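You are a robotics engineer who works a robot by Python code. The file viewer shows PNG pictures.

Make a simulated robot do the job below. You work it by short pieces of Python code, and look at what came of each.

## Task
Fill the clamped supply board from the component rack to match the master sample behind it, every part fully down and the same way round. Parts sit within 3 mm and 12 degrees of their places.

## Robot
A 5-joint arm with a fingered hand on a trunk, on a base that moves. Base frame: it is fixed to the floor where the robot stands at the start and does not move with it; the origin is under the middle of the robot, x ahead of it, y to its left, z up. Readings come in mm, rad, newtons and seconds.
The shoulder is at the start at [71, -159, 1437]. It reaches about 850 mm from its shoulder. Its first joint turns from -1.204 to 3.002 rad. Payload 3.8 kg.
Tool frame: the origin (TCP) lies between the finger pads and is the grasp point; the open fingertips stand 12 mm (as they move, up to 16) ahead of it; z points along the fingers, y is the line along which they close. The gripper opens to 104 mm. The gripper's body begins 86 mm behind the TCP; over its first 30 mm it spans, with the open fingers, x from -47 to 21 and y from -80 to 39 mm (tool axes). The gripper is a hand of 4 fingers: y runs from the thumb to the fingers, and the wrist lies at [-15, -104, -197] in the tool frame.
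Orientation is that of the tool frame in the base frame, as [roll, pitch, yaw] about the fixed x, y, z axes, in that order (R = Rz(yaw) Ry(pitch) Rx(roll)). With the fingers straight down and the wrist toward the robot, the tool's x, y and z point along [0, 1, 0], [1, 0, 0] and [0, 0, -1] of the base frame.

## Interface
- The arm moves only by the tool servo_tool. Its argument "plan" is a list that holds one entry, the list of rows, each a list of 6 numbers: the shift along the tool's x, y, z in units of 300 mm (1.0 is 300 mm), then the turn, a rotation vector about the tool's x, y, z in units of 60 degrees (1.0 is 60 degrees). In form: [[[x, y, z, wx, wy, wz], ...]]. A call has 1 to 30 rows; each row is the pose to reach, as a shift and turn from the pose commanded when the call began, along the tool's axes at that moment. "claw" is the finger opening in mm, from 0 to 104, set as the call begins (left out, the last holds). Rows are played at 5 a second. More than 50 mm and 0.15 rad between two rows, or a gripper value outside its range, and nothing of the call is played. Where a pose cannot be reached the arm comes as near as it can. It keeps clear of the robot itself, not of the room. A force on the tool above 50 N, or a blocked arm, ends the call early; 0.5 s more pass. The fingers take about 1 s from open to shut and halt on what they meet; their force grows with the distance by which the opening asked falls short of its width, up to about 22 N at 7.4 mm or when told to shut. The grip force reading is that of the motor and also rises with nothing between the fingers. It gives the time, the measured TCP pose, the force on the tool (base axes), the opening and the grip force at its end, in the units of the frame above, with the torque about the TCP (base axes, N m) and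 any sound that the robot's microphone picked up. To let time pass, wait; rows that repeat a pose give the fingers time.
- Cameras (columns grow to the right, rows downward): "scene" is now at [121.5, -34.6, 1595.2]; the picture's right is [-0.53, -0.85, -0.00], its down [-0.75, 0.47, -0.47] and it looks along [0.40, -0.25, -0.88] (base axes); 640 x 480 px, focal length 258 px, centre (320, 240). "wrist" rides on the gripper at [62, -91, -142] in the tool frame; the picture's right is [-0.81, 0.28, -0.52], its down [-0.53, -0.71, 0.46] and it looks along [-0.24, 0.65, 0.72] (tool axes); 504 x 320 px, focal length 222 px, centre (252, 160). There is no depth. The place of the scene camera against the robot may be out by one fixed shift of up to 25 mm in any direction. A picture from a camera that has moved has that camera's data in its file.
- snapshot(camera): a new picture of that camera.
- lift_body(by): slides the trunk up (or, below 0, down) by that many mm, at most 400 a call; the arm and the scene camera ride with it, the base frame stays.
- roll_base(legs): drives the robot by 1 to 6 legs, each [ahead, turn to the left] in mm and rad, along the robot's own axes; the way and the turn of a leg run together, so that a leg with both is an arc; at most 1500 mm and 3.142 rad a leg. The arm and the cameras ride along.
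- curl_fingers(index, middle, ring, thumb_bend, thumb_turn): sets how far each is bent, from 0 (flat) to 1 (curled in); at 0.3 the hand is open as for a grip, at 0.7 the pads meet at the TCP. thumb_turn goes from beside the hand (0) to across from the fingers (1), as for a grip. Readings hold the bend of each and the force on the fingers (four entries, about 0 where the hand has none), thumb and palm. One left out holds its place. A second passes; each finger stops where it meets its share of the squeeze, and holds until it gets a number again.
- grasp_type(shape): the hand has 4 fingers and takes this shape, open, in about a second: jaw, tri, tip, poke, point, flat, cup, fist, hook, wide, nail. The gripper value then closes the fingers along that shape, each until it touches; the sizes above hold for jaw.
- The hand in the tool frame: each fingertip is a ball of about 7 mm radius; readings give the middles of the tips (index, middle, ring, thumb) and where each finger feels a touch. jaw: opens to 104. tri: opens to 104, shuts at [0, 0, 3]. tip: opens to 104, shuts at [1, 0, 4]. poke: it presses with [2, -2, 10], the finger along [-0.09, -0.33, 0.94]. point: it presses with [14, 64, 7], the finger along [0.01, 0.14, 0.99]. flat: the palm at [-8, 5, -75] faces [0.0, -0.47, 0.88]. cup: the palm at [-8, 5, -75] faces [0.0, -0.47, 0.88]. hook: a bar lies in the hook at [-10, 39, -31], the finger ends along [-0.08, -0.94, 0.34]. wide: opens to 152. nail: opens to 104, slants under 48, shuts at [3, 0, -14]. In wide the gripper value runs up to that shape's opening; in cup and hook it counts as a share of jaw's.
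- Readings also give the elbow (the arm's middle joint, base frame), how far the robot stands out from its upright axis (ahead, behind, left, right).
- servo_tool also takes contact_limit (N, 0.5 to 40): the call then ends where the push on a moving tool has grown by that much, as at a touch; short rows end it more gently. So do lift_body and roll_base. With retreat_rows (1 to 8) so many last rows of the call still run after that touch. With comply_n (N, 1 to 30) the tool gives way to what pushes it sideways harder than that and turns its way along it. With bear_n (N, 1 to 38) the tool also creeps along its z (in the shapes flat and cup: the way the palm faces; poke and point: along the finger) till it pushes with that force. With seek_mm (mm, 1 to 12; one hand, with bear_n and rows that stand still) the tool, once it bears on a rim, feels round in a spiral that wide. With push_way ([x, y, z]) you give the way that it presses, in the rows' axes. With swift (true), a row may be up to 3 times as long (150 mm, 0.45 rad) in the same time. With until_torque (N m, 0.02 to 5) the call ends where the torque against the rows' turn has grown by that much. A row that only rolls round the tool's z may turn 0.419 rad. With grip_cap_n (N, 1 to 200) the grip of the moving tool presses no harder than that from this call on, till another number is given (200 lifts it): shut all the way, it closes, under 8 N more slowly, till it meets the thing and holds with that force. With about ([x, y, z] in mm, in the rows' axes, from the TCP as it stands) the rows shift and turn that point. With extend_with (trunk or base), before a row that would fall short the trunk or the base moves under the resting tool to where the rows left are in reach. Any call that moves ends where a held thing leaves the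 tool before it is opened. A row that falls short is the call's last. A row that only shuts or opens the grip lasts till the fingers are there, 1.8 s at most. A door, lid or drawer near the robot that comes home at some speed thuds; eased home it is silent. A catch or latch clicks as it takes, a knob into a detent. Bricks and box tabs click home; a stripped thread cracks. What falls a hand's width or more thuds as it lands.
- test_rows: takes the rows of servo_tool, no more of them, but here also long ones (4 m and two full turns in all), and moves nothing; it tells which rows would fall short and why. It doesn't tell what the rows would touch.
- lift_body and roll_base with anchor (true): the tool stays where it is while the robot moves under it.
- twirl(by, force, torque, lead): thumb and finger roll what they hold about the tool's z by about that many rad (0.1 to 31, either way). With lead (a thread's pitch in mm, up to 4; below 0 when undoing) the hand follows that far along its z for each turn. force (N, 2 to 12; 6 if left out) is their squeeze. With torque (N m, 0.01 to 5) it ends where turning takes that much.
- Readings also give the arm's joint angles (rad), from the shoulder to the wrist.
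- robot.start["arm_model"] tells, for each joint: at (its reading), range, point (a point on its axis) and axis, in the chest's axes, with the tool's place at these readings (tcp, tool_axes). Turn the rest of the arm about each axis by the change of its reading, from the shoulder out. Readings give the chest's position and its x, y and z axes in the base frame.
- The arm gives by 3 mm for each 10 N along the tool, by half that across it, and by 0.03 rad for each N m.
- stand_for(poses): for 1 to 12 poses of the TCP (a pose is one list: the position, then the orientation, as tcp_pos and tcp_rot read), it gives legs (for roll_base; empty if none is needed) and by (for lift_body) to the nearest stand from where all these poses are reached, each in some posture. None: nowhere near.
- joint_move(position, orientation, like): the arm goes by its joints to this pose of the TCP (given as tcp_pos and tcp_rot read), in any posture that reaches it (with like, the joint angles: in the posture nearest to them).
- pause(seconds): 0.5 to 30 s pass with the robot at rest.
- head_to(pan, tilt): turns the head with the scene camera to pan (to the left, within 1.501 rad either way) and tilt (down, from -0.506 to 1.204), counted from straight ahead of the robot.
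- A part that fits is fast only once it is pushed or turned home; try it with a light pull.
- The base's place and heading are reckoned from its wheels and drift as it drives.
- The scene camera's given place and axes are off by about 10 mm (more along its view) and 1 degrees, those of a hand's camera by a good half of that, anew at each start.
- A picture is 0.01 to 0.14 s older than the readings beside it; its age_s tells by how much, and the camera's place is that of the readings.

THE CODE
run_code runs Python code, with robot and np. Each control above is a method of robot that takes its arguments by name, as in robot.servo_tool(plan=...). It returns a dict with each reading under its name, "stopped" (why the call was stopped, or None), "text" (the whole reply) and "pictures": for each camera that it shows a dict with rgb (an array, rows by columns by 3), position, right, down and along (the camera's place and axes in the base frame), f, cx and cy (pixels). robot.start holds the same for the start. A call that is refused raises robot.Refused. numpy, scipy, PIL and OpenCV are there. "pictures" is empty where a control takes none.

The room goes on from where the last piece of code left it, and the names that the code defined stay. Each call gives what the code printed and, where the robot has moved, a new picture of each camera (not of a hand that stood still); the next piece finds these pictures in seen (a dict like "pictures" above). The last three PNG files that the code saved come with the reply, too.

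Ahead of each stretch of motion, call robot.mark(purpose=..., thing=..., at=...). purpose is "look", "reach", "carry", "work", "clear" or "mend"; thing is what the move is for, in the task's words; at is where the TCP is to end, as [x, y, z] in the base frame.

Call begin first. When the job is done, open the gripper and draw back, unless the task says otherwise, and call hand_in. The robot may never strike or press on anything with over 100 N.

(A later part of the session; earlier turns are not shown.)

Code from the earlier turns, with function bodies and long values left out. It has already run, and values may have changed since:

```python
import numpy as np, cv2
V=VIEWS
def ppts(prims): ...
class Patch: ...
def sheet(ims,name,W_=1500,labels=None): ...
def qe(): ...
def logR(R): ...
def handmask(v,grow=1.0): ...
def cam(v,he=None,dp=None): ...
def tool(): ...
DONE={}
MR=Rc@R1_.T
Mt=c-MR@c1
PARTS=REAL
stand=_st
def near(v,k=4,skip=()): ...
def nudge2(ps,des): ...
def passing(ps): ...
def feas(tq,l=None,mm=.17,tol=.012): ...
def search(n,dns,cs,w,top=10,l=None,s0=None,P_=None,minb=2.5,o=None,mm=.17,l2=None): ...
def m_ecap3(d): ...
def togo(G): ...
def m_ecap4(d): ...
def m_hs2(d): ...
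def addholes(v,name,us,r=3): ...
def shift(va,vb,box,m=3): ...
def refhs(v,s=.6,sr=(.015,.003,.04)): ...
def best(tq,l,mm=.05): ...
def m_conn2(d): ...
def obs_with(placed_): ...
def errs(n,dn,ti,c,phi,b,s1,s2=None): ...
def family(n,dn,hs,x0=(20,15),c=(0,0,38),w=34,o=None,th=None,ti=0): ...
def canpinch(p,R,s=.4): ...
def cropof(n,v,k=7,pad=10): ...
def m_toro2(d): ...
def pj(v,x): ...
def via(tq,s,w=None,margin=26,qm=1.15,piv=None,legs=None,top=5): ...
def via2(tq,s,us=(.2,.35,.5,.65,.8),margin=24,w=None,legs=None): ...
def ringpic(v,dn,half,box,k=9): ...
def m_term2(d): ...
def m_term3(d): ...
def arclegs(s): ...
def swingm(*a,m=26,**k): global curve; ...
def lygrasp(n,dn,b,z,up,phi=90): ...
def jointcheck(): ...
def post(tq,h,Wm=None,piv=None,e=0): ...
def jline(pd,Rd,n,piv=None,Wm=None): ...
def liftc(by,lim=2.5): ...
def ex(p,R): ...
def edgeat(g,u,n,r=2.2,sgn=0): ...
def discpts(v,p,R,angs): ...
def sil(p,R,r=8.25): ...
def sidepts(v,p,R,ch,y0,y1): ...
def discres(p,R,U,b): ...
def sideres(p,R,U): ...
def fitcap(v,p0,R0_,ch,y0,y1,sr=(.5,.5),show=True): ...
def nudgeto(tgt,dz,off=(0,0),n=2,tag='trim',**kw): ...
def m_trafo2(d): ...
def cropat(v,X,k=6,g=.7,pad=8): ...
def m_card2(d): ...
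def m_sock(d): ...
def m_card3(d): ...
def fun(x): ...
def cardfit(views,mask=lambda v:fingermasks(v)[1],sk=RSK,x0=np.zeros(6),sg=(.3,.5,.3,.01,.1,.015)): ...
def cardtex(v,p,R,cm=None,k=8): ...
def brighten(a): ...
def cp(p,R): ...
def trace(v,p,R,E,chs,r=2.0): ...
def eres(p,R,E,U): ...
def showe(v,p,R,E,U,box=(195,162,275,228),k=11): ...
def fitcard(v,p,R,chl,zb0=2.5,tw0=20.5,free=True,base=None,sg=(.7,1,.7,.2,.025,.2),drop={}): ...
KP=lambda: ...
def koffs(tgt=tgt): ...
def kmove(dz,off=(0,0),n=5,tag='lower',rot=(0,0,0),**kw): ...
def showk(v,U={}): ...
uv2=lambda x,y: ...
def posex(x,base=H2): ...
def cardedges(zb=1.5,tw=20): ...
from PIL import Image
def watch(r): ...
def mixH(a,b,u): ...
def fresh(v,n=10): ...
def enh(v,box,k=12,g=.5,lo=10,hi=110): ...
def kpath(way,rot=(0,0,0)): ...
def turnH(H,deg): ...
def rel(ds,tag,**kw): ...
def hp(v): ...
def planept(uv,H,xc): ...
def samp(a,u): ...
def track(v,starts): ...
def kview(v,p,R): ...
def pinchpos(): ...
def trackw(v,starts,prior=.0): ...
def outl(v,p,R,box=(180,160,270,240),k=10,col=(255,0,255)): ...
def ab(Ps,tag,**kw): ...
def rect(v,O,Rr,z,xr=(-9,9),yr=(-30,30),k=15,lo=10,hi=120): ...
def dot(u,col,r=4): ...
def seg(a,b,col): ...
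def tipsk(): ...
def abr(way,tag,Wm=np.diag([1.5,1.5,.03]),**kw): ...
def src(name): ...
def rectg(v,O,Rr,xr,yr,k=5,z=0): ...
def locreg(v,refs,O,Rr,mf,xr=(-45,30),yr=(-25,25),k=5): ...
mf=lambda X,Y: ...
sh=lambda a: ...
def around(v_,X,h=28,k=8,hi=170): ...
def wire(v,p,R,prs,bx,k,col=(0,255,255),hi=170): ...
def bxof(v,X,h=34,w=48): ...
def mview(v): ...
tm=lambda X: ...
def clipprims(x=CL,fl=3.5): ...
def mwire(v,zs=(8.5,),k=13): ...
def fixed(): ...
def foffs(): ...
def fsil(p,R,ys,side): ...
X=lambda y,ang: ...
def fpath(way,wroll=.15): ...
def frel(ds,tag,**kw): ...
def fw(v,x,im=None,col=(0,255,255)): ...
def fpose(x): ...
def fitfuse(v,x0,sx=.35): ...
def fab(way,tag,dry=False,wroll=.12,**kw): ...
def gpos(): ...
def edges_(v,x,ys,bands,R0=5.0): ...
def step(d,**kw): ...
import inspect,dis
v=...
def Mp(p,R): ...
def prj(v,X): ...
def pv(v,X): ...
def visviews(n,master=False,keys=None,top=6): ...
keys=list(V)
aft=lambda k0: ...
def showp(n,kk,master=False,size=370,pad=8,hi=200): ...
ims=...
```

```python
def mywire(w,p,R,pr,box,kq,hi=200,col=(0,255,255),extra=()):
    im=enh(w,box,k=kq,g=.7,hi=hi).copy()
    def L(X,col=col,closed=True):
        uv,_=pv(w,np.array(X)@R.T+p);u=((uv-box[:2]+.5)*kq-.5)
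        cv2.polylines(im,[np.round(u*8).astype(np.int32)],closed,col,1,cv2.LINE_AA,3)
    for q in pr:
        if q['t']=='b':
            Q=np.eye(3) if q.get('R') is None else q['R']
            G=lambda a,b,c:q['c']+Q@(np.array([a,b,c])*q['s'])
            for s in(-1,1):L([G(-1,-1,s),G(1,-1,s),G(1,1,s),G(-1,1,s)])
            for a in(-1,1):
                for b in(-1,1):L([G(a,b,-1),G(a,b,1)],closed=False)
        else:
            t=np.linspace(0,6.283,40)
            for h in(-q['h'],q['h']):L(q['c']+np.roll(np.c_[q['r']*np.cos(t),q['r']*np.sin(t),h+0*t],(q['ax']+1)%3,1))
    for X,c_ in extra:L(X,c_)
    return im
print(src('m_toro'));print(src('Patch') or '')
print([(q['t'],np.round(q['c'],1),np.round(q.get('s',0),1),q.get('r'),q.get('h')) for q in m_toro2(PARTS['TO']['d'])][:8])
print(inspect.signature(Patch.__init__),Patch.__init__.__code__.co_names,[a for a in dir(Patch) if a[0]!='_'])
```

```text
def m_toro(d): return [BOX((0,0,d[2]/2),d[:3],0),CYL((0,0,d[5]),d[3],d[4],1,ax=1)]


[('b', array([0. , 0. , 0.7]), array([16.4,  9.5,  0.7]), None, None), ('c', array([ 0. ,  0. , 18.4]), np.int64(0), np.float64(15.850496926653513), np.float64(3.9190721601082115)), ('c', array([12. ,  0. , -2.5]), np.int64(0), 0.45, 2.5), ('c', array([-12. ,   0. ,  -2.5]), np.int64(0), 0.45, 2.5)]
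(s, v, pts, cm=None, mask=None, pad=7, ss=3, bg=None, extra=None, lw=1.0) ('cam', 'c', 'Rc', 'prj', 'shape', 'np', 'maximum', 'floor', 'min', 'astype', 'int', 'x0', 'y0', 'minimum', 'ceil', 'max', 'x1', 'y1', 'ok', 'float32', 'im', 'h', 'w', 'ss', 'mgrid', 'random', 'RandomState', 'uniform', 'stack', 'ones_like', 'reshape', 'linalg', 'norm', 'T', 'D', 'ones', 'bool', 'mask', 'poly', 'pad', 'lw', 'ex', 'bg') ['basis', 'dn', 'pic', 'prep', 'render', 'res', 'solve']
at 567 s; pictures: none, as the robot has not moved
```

```python
def showp(n,kk,master=False,size=370,hi=200,pr=None,extra=(),dz=0):
    w=V[kk] if isinstance(kk,str) else kk
    P_=PARTS[n];pr=pr or P_['mk'](P_['d']);pr=[q for q in pr if not(q['t']=='c' and q['r']<.6)]
    p,R=(Mp(P_['p']+[0,0,dz],P_['R']) if master else (P_['p']+[0,0,dz],P_['R']))
    X=ppts(pr)@R.T+p;uv,z=pv(w,X);c=(uv.min(0)+uv.max(0))/2;h=int(np.ceil((uv.max(0)-uv.min(0)).max()/2*1.3))+2
    box=(int(c[0])-h,int(c[1])-h,int(c[0])+h,int(c[1])+h);box=(max(box[0],0),max(box[1],0),min(box[2],504),min(box[3],320))
    kq=max(2,int(size/(2*h)))
    return mywire(w,p,R,pr,box,kq,hi=hi,extra=extra)
ims=[showp('TO',kk) for kk in ['TBv','TBp','TBc','E2v','E2s','E2c','TOc','CNv']]+[showp('TO',kk,True) for kk in ['m1','CDp','HSc','TOv','CCp0','RBp','FBp','E1p']]
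sheet(ims,'a.png')
```

```text
at 567 s; pictures: a.png
```

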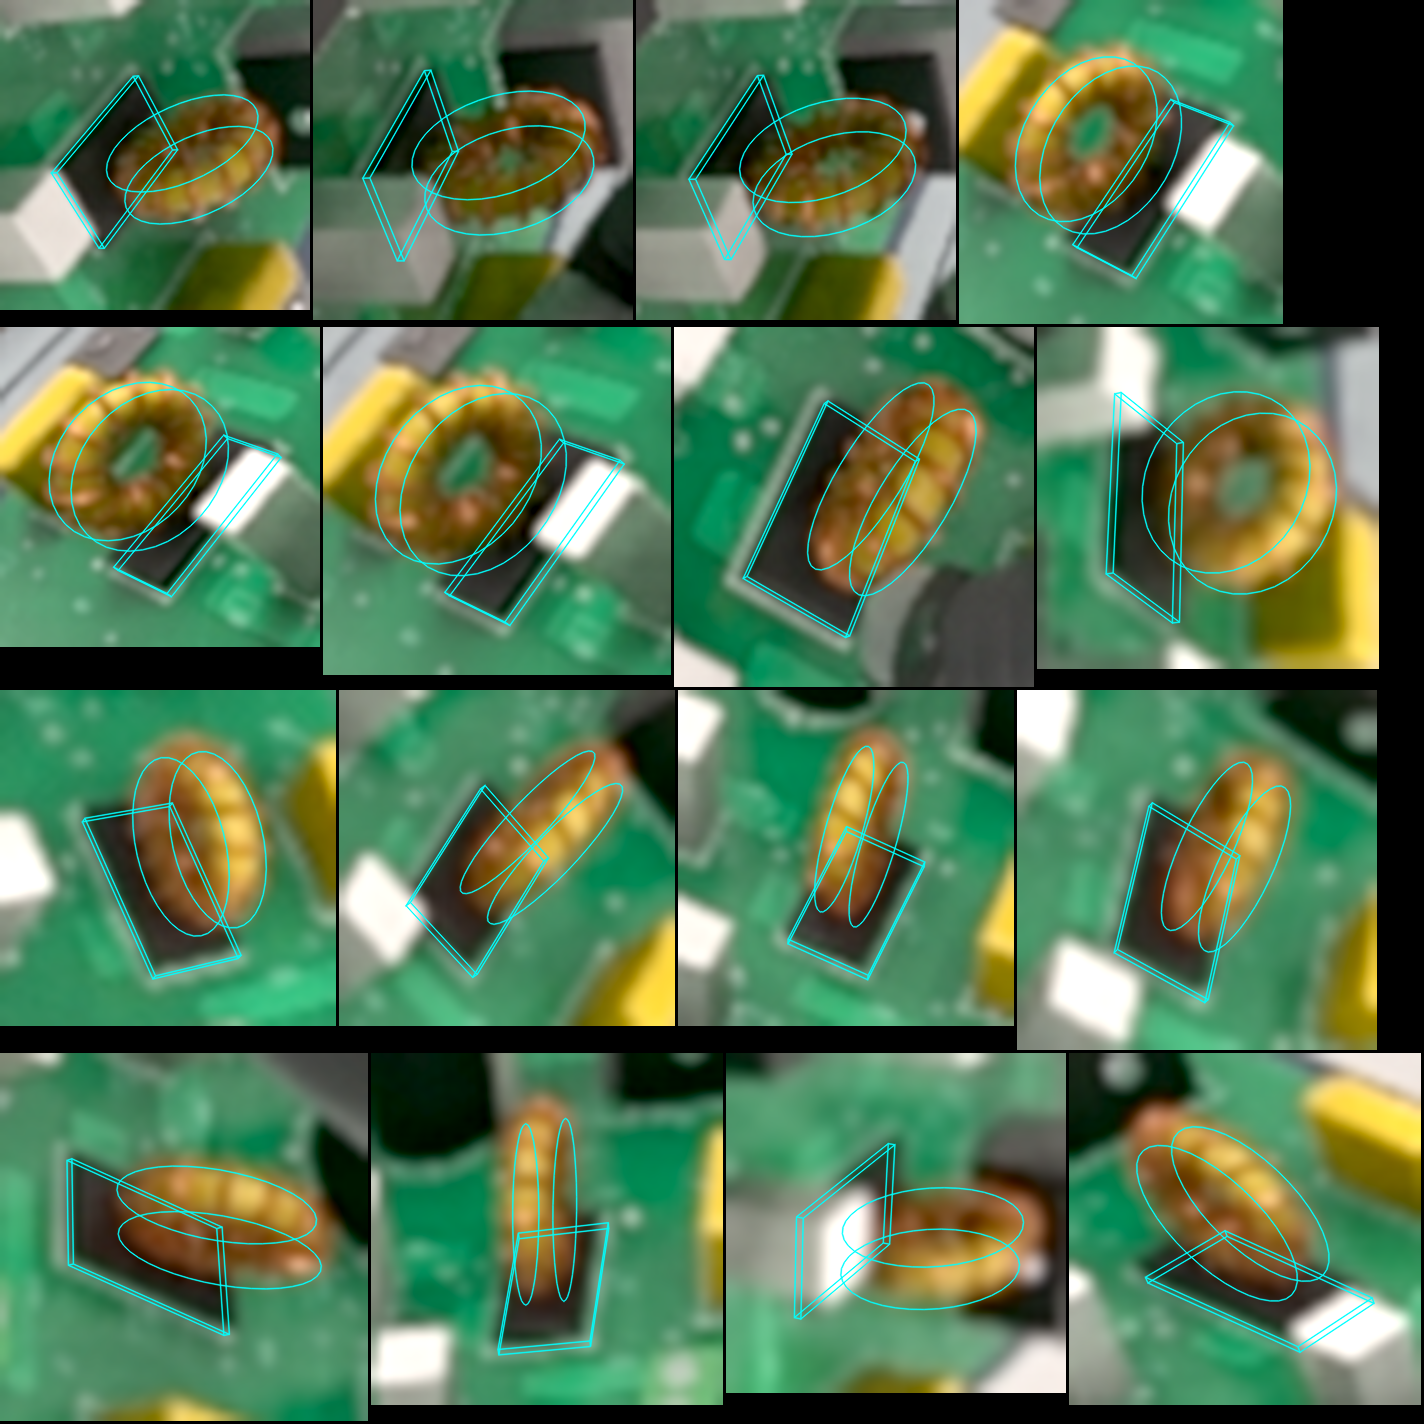

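```python
def pick(n,master,k0=None,m=3,maxel=50):
    L=[a for a in visviews(n,master,keys=aft(k0) if k0 else None) if a[3]<.05 and a[2]<maxel and (master or 'dp' in V[a[0]])]
    L.sort(key=lambda a:a[1]/np.cos(np.radians(a[2])));out=[];cs=[]
    for a in L:
        c=cam(V[a[0]])[0]
        if all(np.linalg.norm(c-b)>45 for b in cs): out.append(a);cs.append(c)
        if len(out)==m:break
    return out
ims=[]
for n in ['CA','CB','CD','CC']:
    a=pick(n,False,'CAc',2);b=pick(n,True,None,2);print(n,a,b)
    ims+=[showp(n,x[0]) for x in a]+[showp(n,x[0],True) for x in b]
sheet(ims,'a.png')
```

```text
CA [('KDp10', 291, 27, 0.0), ('CAc', 223, 48, 0.0)] [('CBp', 464, 37, 0.0), ('CCd', 483, 37, 0.0)]
CB [('TOs', 234, 43, 0.0), ('FUs2', 286, 30, 0.0)] [('CBp', 453, 38, 0.04), ('CCg', 511, 34, 0.0)]
CD [('TOs', 222, 45, 0.0), ('FUg2', 280, 30, 0.0)] [('CAp', 432, 34, 0.0), ('RAs', 487, 22, 0.0)]
CC [('TBs', 237, 20, 0.0), ('E2s', 238, 40, 0.0)] [('CAp', 453, 32, 0.0), ('FBc', 496, 22, 0.0)]
at 567 s; pictures: a.png
```

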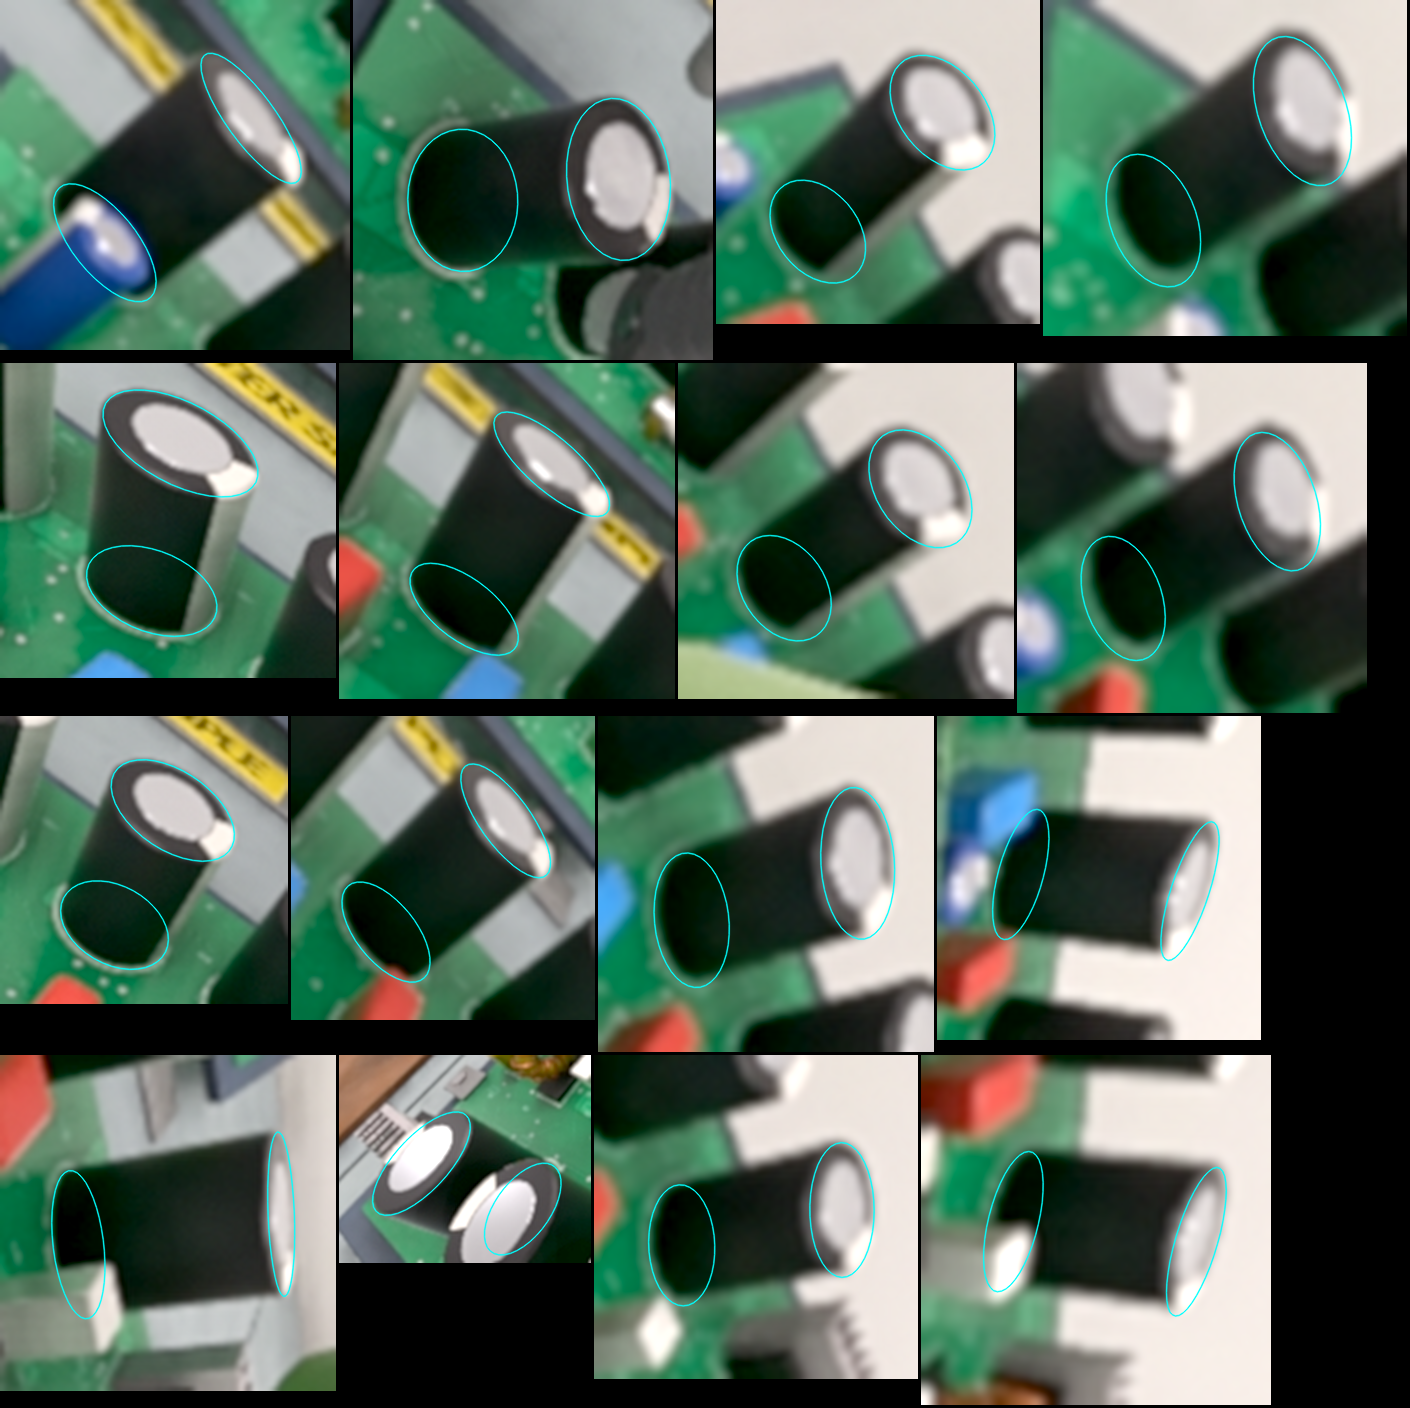

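```python
V['FUend']=v;keys=list(V)
ims=[]
for n,k0 in [('HS','TOc'),('TB','TBc'),('CN','CNc'),('RL','CNc')]:
    a=pick(n,False,k0,2,60);b=pick(n,True,None,2,60);print(n,a,b)
    ims+=[showp(n,x[0]) for x in a]+[showp(n,x[0],True) for x in b]
sheet(ims,'a.png')
ims=[]
for n,k0 in [('TR','CNc'),('KD','CNc'),('E1','CNc'),('E2','CNc')]:
    a=pick(n,False,k0,2,60);b=pick(n,True,None,2,60);print(n,a,b)
    ims+=[showp(n,x[0]) for x in a]+[showp(n,x[0],True) for x in b]
sheet(ims,'b.png')
```

```text
HS [('TBc', 268, 22, 0.04), ('TBv', 286, 31, 0.0)] [('CDp', 431, 38, 0.0), ('FBc', 514, 21, 0.01)]
TB [('TBc', 205, 32, 0.0), ('E2s', 308, 31, 0.0)] [('FYp', 373, 34, 0.0), ('E2d', 529, 11, 0.0)]
CN [('FUs6', 236, 35, 0.0), ('FUd2', 211, 45, 0.0)] [('E2d', 302, 20, 0.0), ('E2h0', 318, 30, 0.0)]
RL [('FUs6', 219, 38, 0.0), ('FUg2', 212, 44, 0.0)] [('E2d', 436, 14, 0.0), ('FBc', 405, 29, 0.0)]
TR [('FUs6', 224, 36, 0.0), ('FUg2', 202, 46, 0.0)] [('E2h', 348, 20, 0.0), ('E2l', 391, 33, 0.0)]
KD [('FUs6', 178, 39, 0.0), ('FUg2', 159, 50, 0.0)] [('E2d', 361, 13, 0.0), ('E2h0', 372, 21, 0.0)]
E1 [('FUs6', 275, 28, 0.0), ('FUr', 276, 39, 0.0)] [('CBp', 428, 41, 0.0), ('FBd', 445, 41, 0.0)]
E2 [('FUs6', 216, 37, 0.0), ('FUg2', 200, 45, 0.0)] [('E2d', 384, 15, 0.0), ('E2h0', 393, 23, 0.0)]
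at 567 s; pictures: a.png, b.png
```

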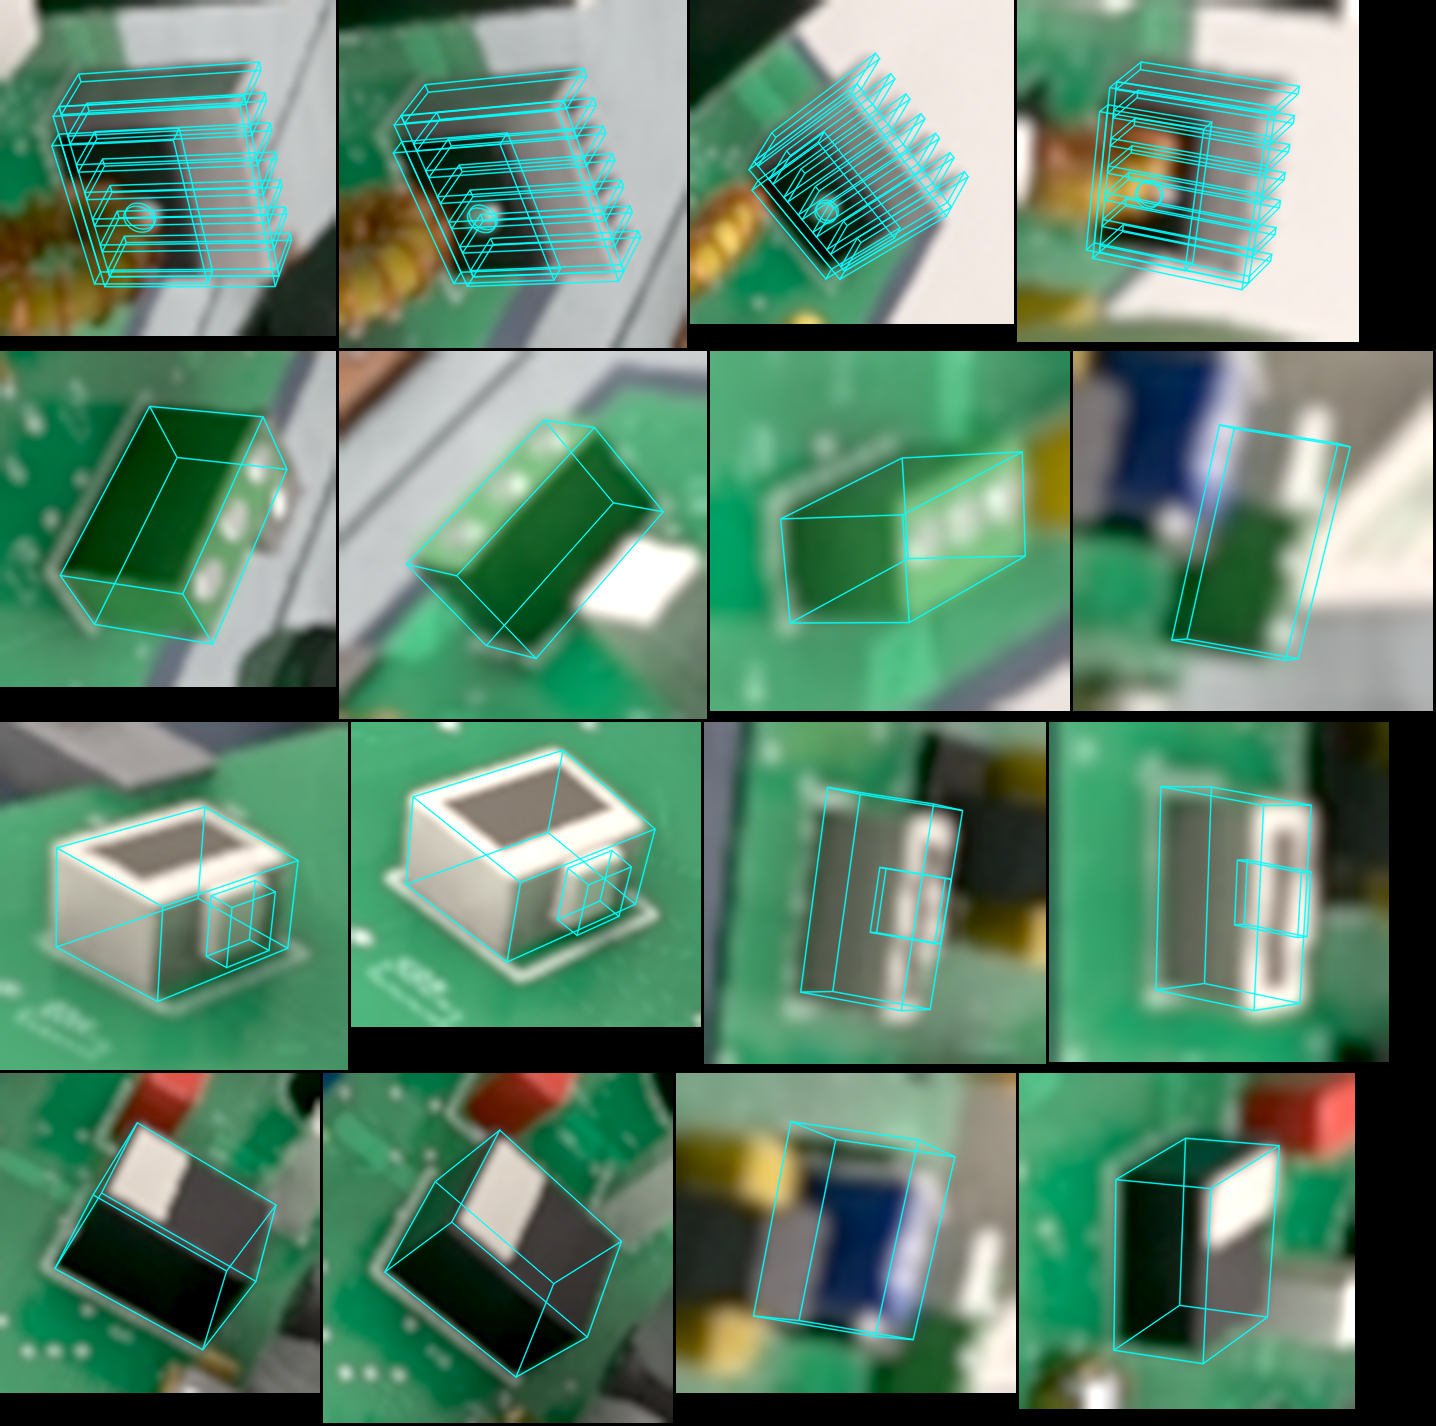

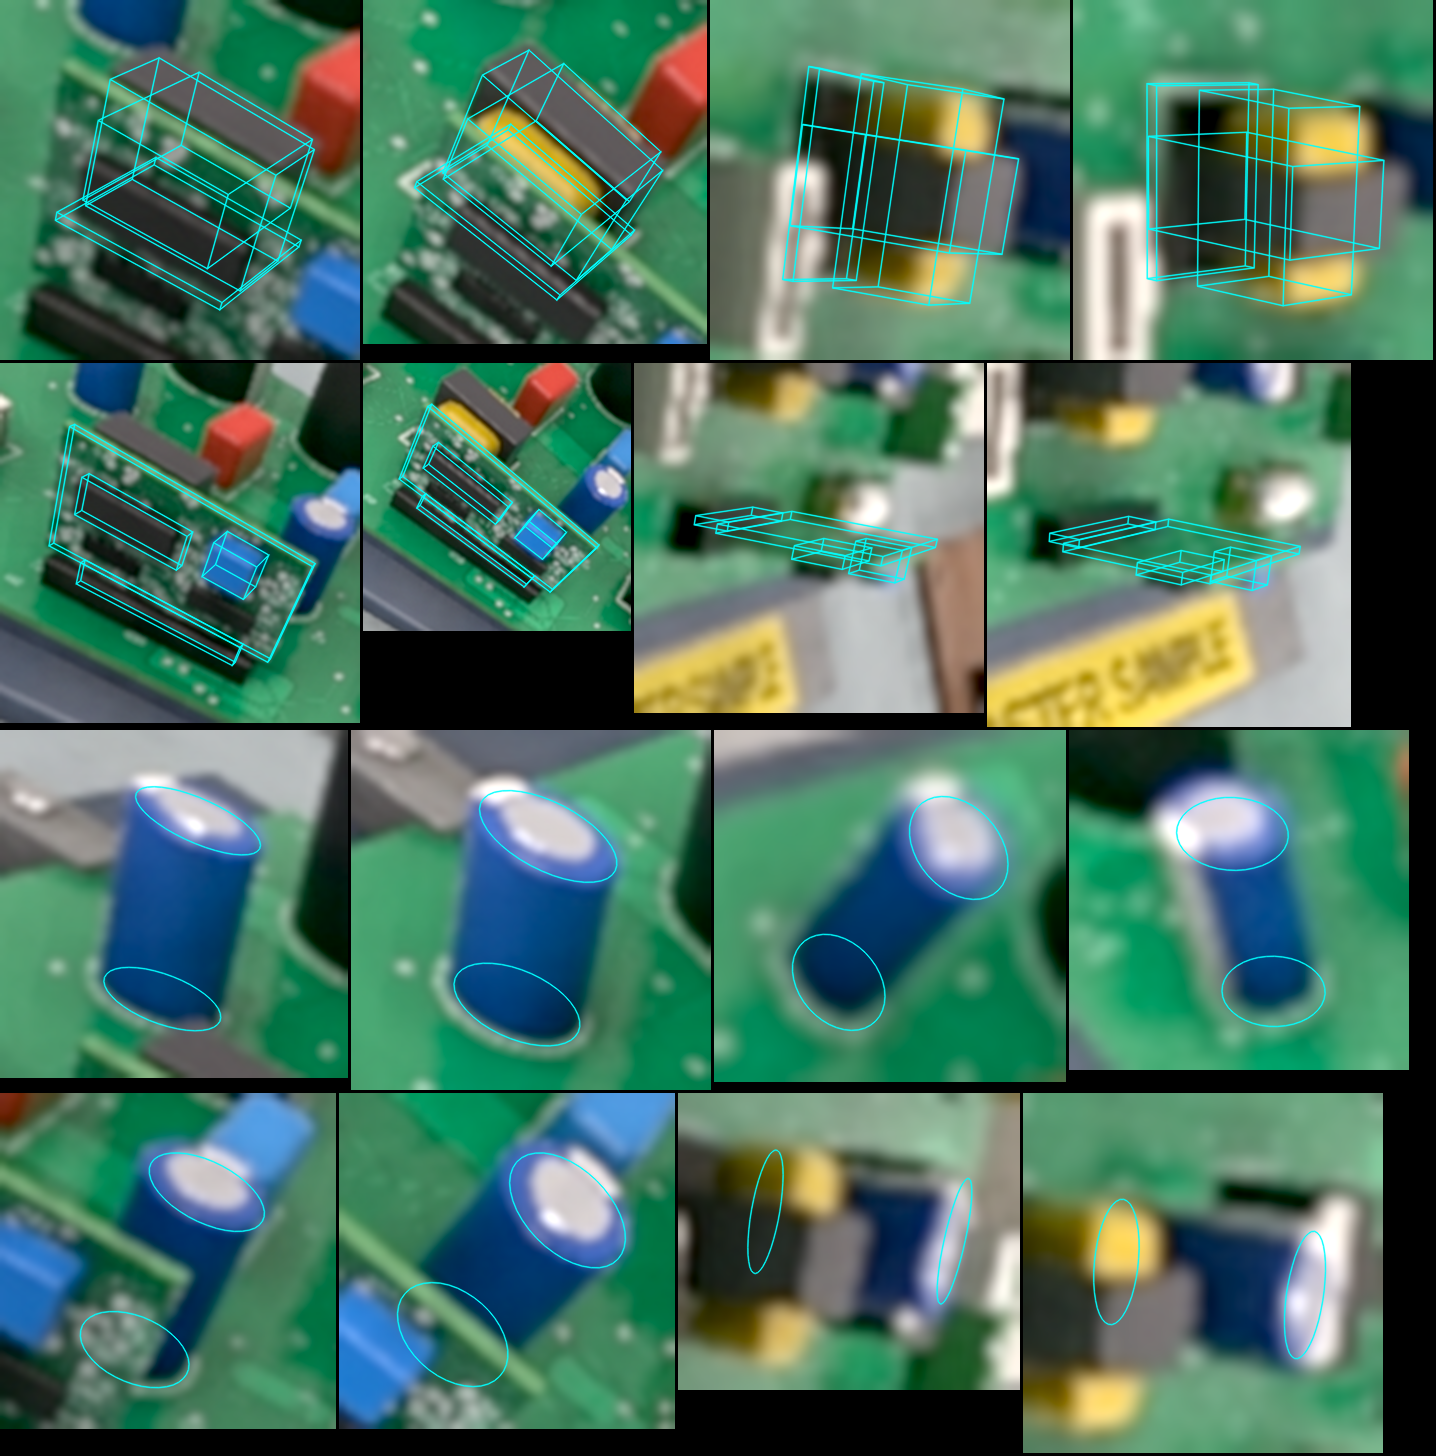

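```python
Image.fromarray(enh(V['m1'],(0,0,504,320),k=3,g=.7,hi=230)).save('a.png')
ims=[]
for n in ['E2','TB','CN','TR']:
    L=sorted([a for a in visviews(n,True) if a[3]<.05],key=lambda a:a[1]);out=[];cs=[]
    for a in L:
        c=cam(V[a[0]])[0]
        if all(np.linalg.norm(c-b)>90 for b in cs) and a[2]>28: out.append(a);cs.append(c)
        if len(out)==4:break
    print(n,[(a,cam(V[a[0]])[0].round()) for a in out])
    ims+=[showp(n,x[0],True,pr=[dict(t='b',c=np.array([0,0,12.]),s=np.array([14,14,14.]),R=None)]) for x in out]
sheet(ims,'b.png')
```

```text
E2 [(('m1', 296, 73, 0.0), array([ 591., -403., 1061.])), (('CAp', 354, 44, 0.0), array([ 467., -335.,  961.])), (('TOv', 367, 57, 0.0), array([ 457., -448., 1031.])), (('RAp', 396, 30, 0.0), array([ 400., -328.,  876.]))]
TB [(('HSp', 347, 53, 0.0), array([ 435., -629.,  987.])), (('m1', 356, 53, 0.0), array([ 591., -403., 1061.])), (('CDc', 367, 50, 0.04), array([ 451., -472.,  992.])), (('FYp', 373, 34, 0.0), array([ 387., -518.,  884.]))]
CN [(('m1', 292, 78, 0.0), array([ 591., -403., 1061.])), (('E2h0', 318, 30, 0.0), array([ 750., -112.,  982.])), (('CBp0', 393, 48, 0.0), array([ 421., -482.,  993.])), (('E1p0', 398, 60, 0.0), array([ 440., -342., 1053.]))]
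TR [(('m1', 292, 77, 0.0), array([ 591., -403., 1061.])), (('CAp', 341, 47, 0.0), array([ 467., -335.,  961.])), (('TOv', 369, 57, 0.0), array([ 457., -448., 1031.])), (('E2l', 391, 33, 0.0), array([ 749., -102., 1042.]))]
at 567 s; pictures: a.png, b.png
```

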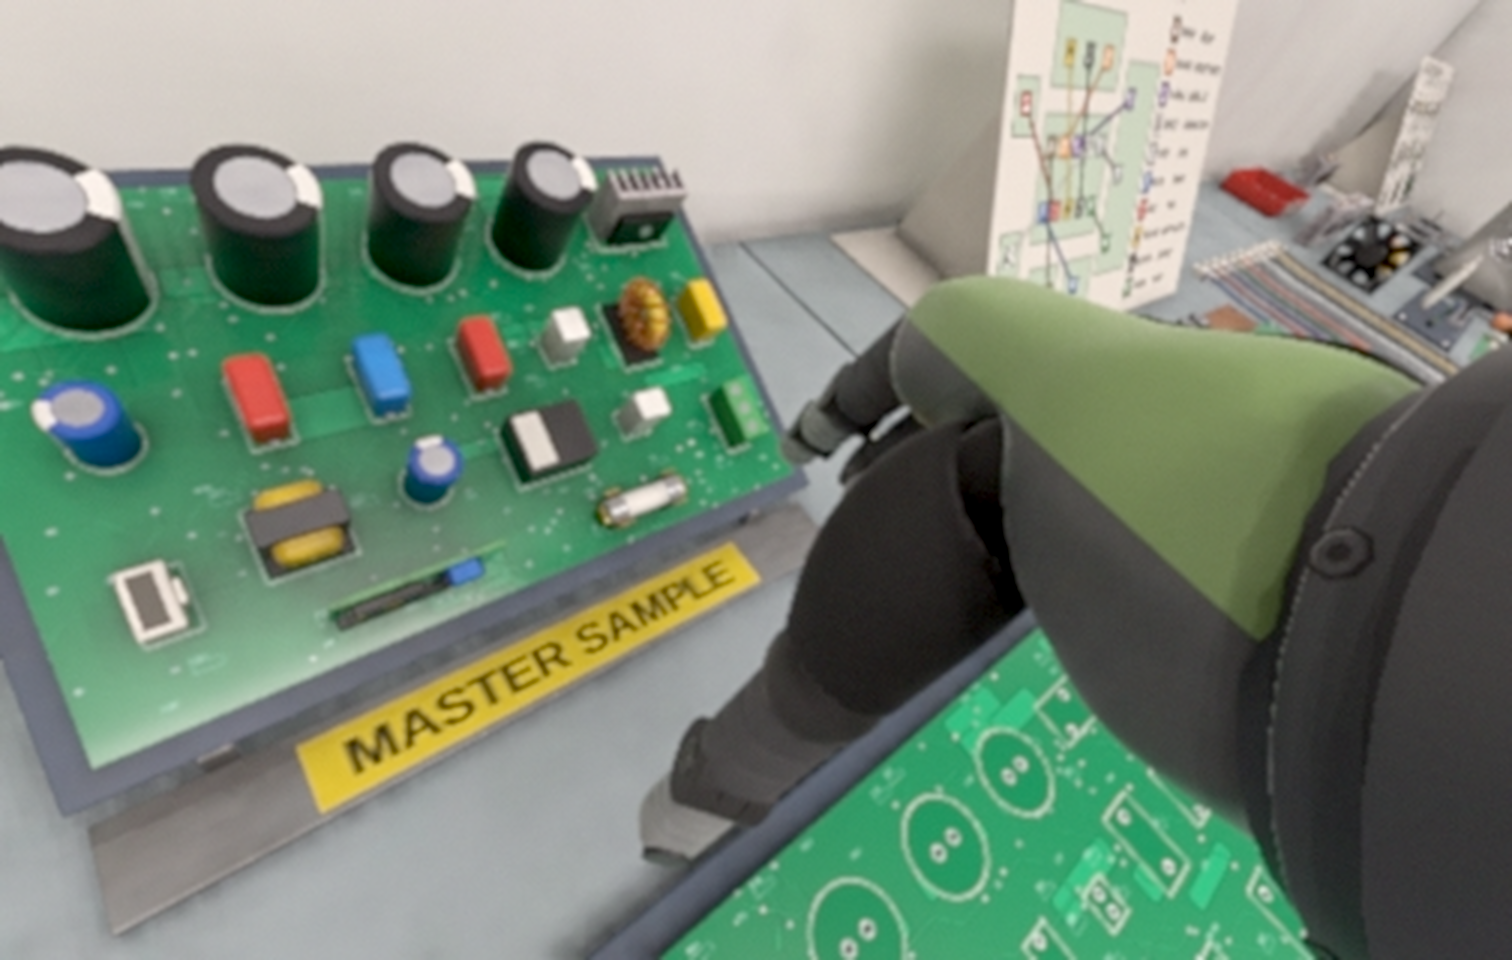

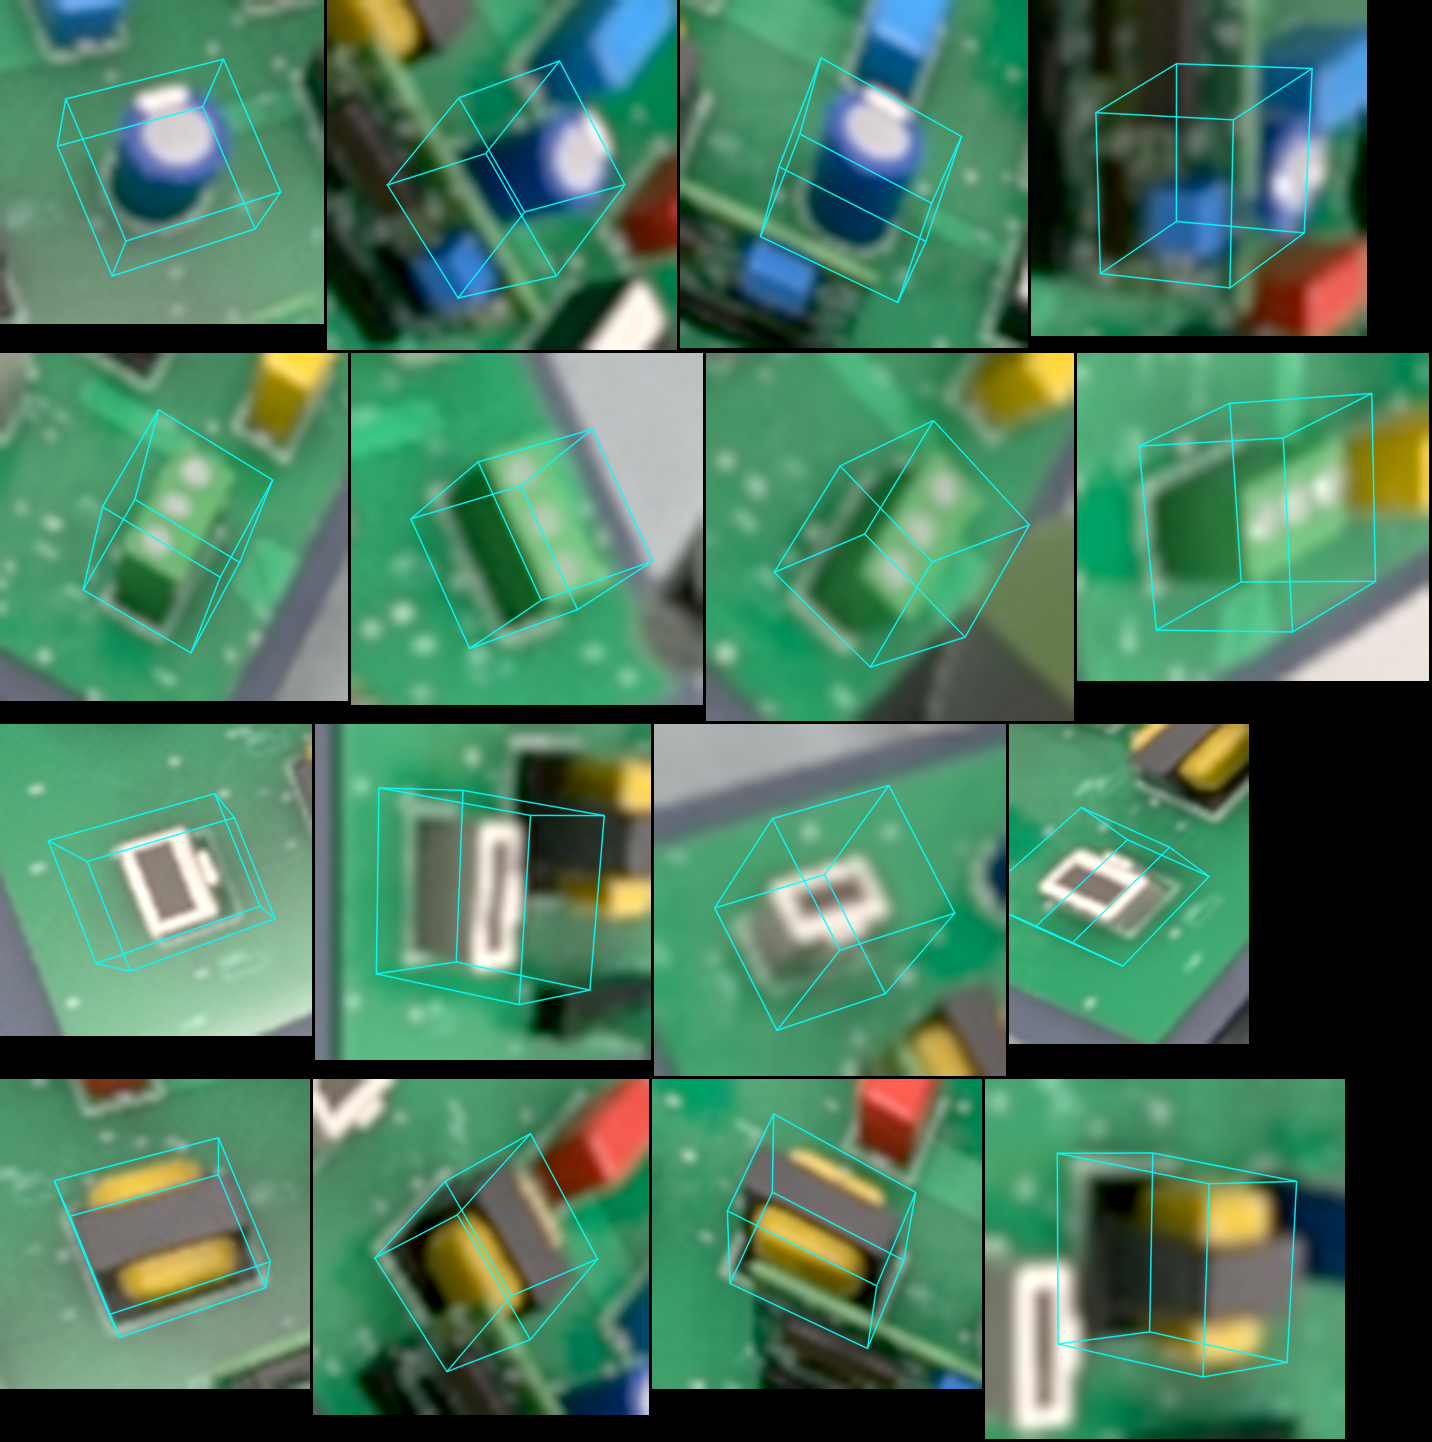

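```python
ims=[]
for n,k0 in [('RA','FUs6'),('FB','FUs6'),('RB','FUs6'),('WB','FUs6'),('WA','FUs6'),('FY','E2p0')]:
    a=pick(n,False,k0,2,60) or [('FUend',)];b=pick(n,True,None,2,60);print(n,a,b)
    a=(a+a)[:2]
    ims+=[showp(n,x[0],size=300) for x in a]+[showp(n,x[0],True,size=300) for x in b]
sheet(ims,'a.png',W_=1220)
print(stand(),qe()[0],tool()[0])
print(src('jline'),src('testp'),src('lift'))
```

```text
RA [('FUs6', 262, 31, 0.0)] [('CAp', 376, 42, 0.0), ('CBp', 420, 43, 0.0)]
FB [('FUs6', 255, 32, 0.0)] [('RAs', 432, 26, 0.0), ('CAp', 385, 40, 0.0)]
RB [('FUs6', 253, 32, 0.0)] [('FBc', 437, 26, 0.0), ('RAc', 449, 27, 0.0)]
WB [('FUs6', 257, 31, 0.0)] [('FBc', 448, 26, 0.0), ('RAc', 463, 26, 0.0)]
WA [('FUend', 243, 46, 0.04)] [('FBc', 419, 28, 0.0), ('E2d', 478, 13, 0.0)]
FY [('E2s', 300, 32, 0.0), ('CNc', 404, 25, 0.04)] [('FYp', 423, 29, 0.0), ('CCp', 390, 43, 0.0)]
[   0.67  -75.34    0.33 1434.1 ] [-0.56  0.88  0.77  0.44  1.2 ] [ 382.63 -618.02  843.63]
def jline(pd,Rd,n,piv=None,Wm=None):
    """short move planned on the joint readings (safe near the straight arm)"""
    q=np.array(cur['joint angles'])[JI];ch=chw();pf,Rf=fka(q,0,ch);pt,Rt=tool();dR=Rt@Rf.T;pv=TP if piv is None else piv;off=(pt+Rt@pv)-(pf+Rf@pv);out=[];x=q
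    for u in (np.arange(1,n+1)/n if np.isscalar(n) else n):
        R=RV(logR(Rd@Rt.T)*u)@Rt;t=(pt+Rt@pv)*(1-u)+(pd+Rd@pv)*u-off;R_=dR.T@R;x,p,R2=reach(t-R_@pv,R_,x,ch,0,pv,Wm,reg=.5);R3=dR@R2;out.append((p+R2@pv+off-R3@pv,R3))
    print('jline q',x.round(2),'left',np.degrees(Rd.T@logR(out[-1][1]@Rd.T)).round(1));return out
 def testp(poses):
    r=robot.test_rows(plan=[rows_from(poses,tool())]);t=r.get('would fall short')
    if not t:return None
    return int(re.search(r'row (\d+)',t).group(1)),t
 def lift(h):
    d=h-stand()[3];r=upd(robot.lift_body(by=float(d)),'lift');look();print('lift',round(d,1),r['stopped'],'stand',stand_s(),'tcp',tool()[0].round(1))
at 567 s; pictures: a.png
```

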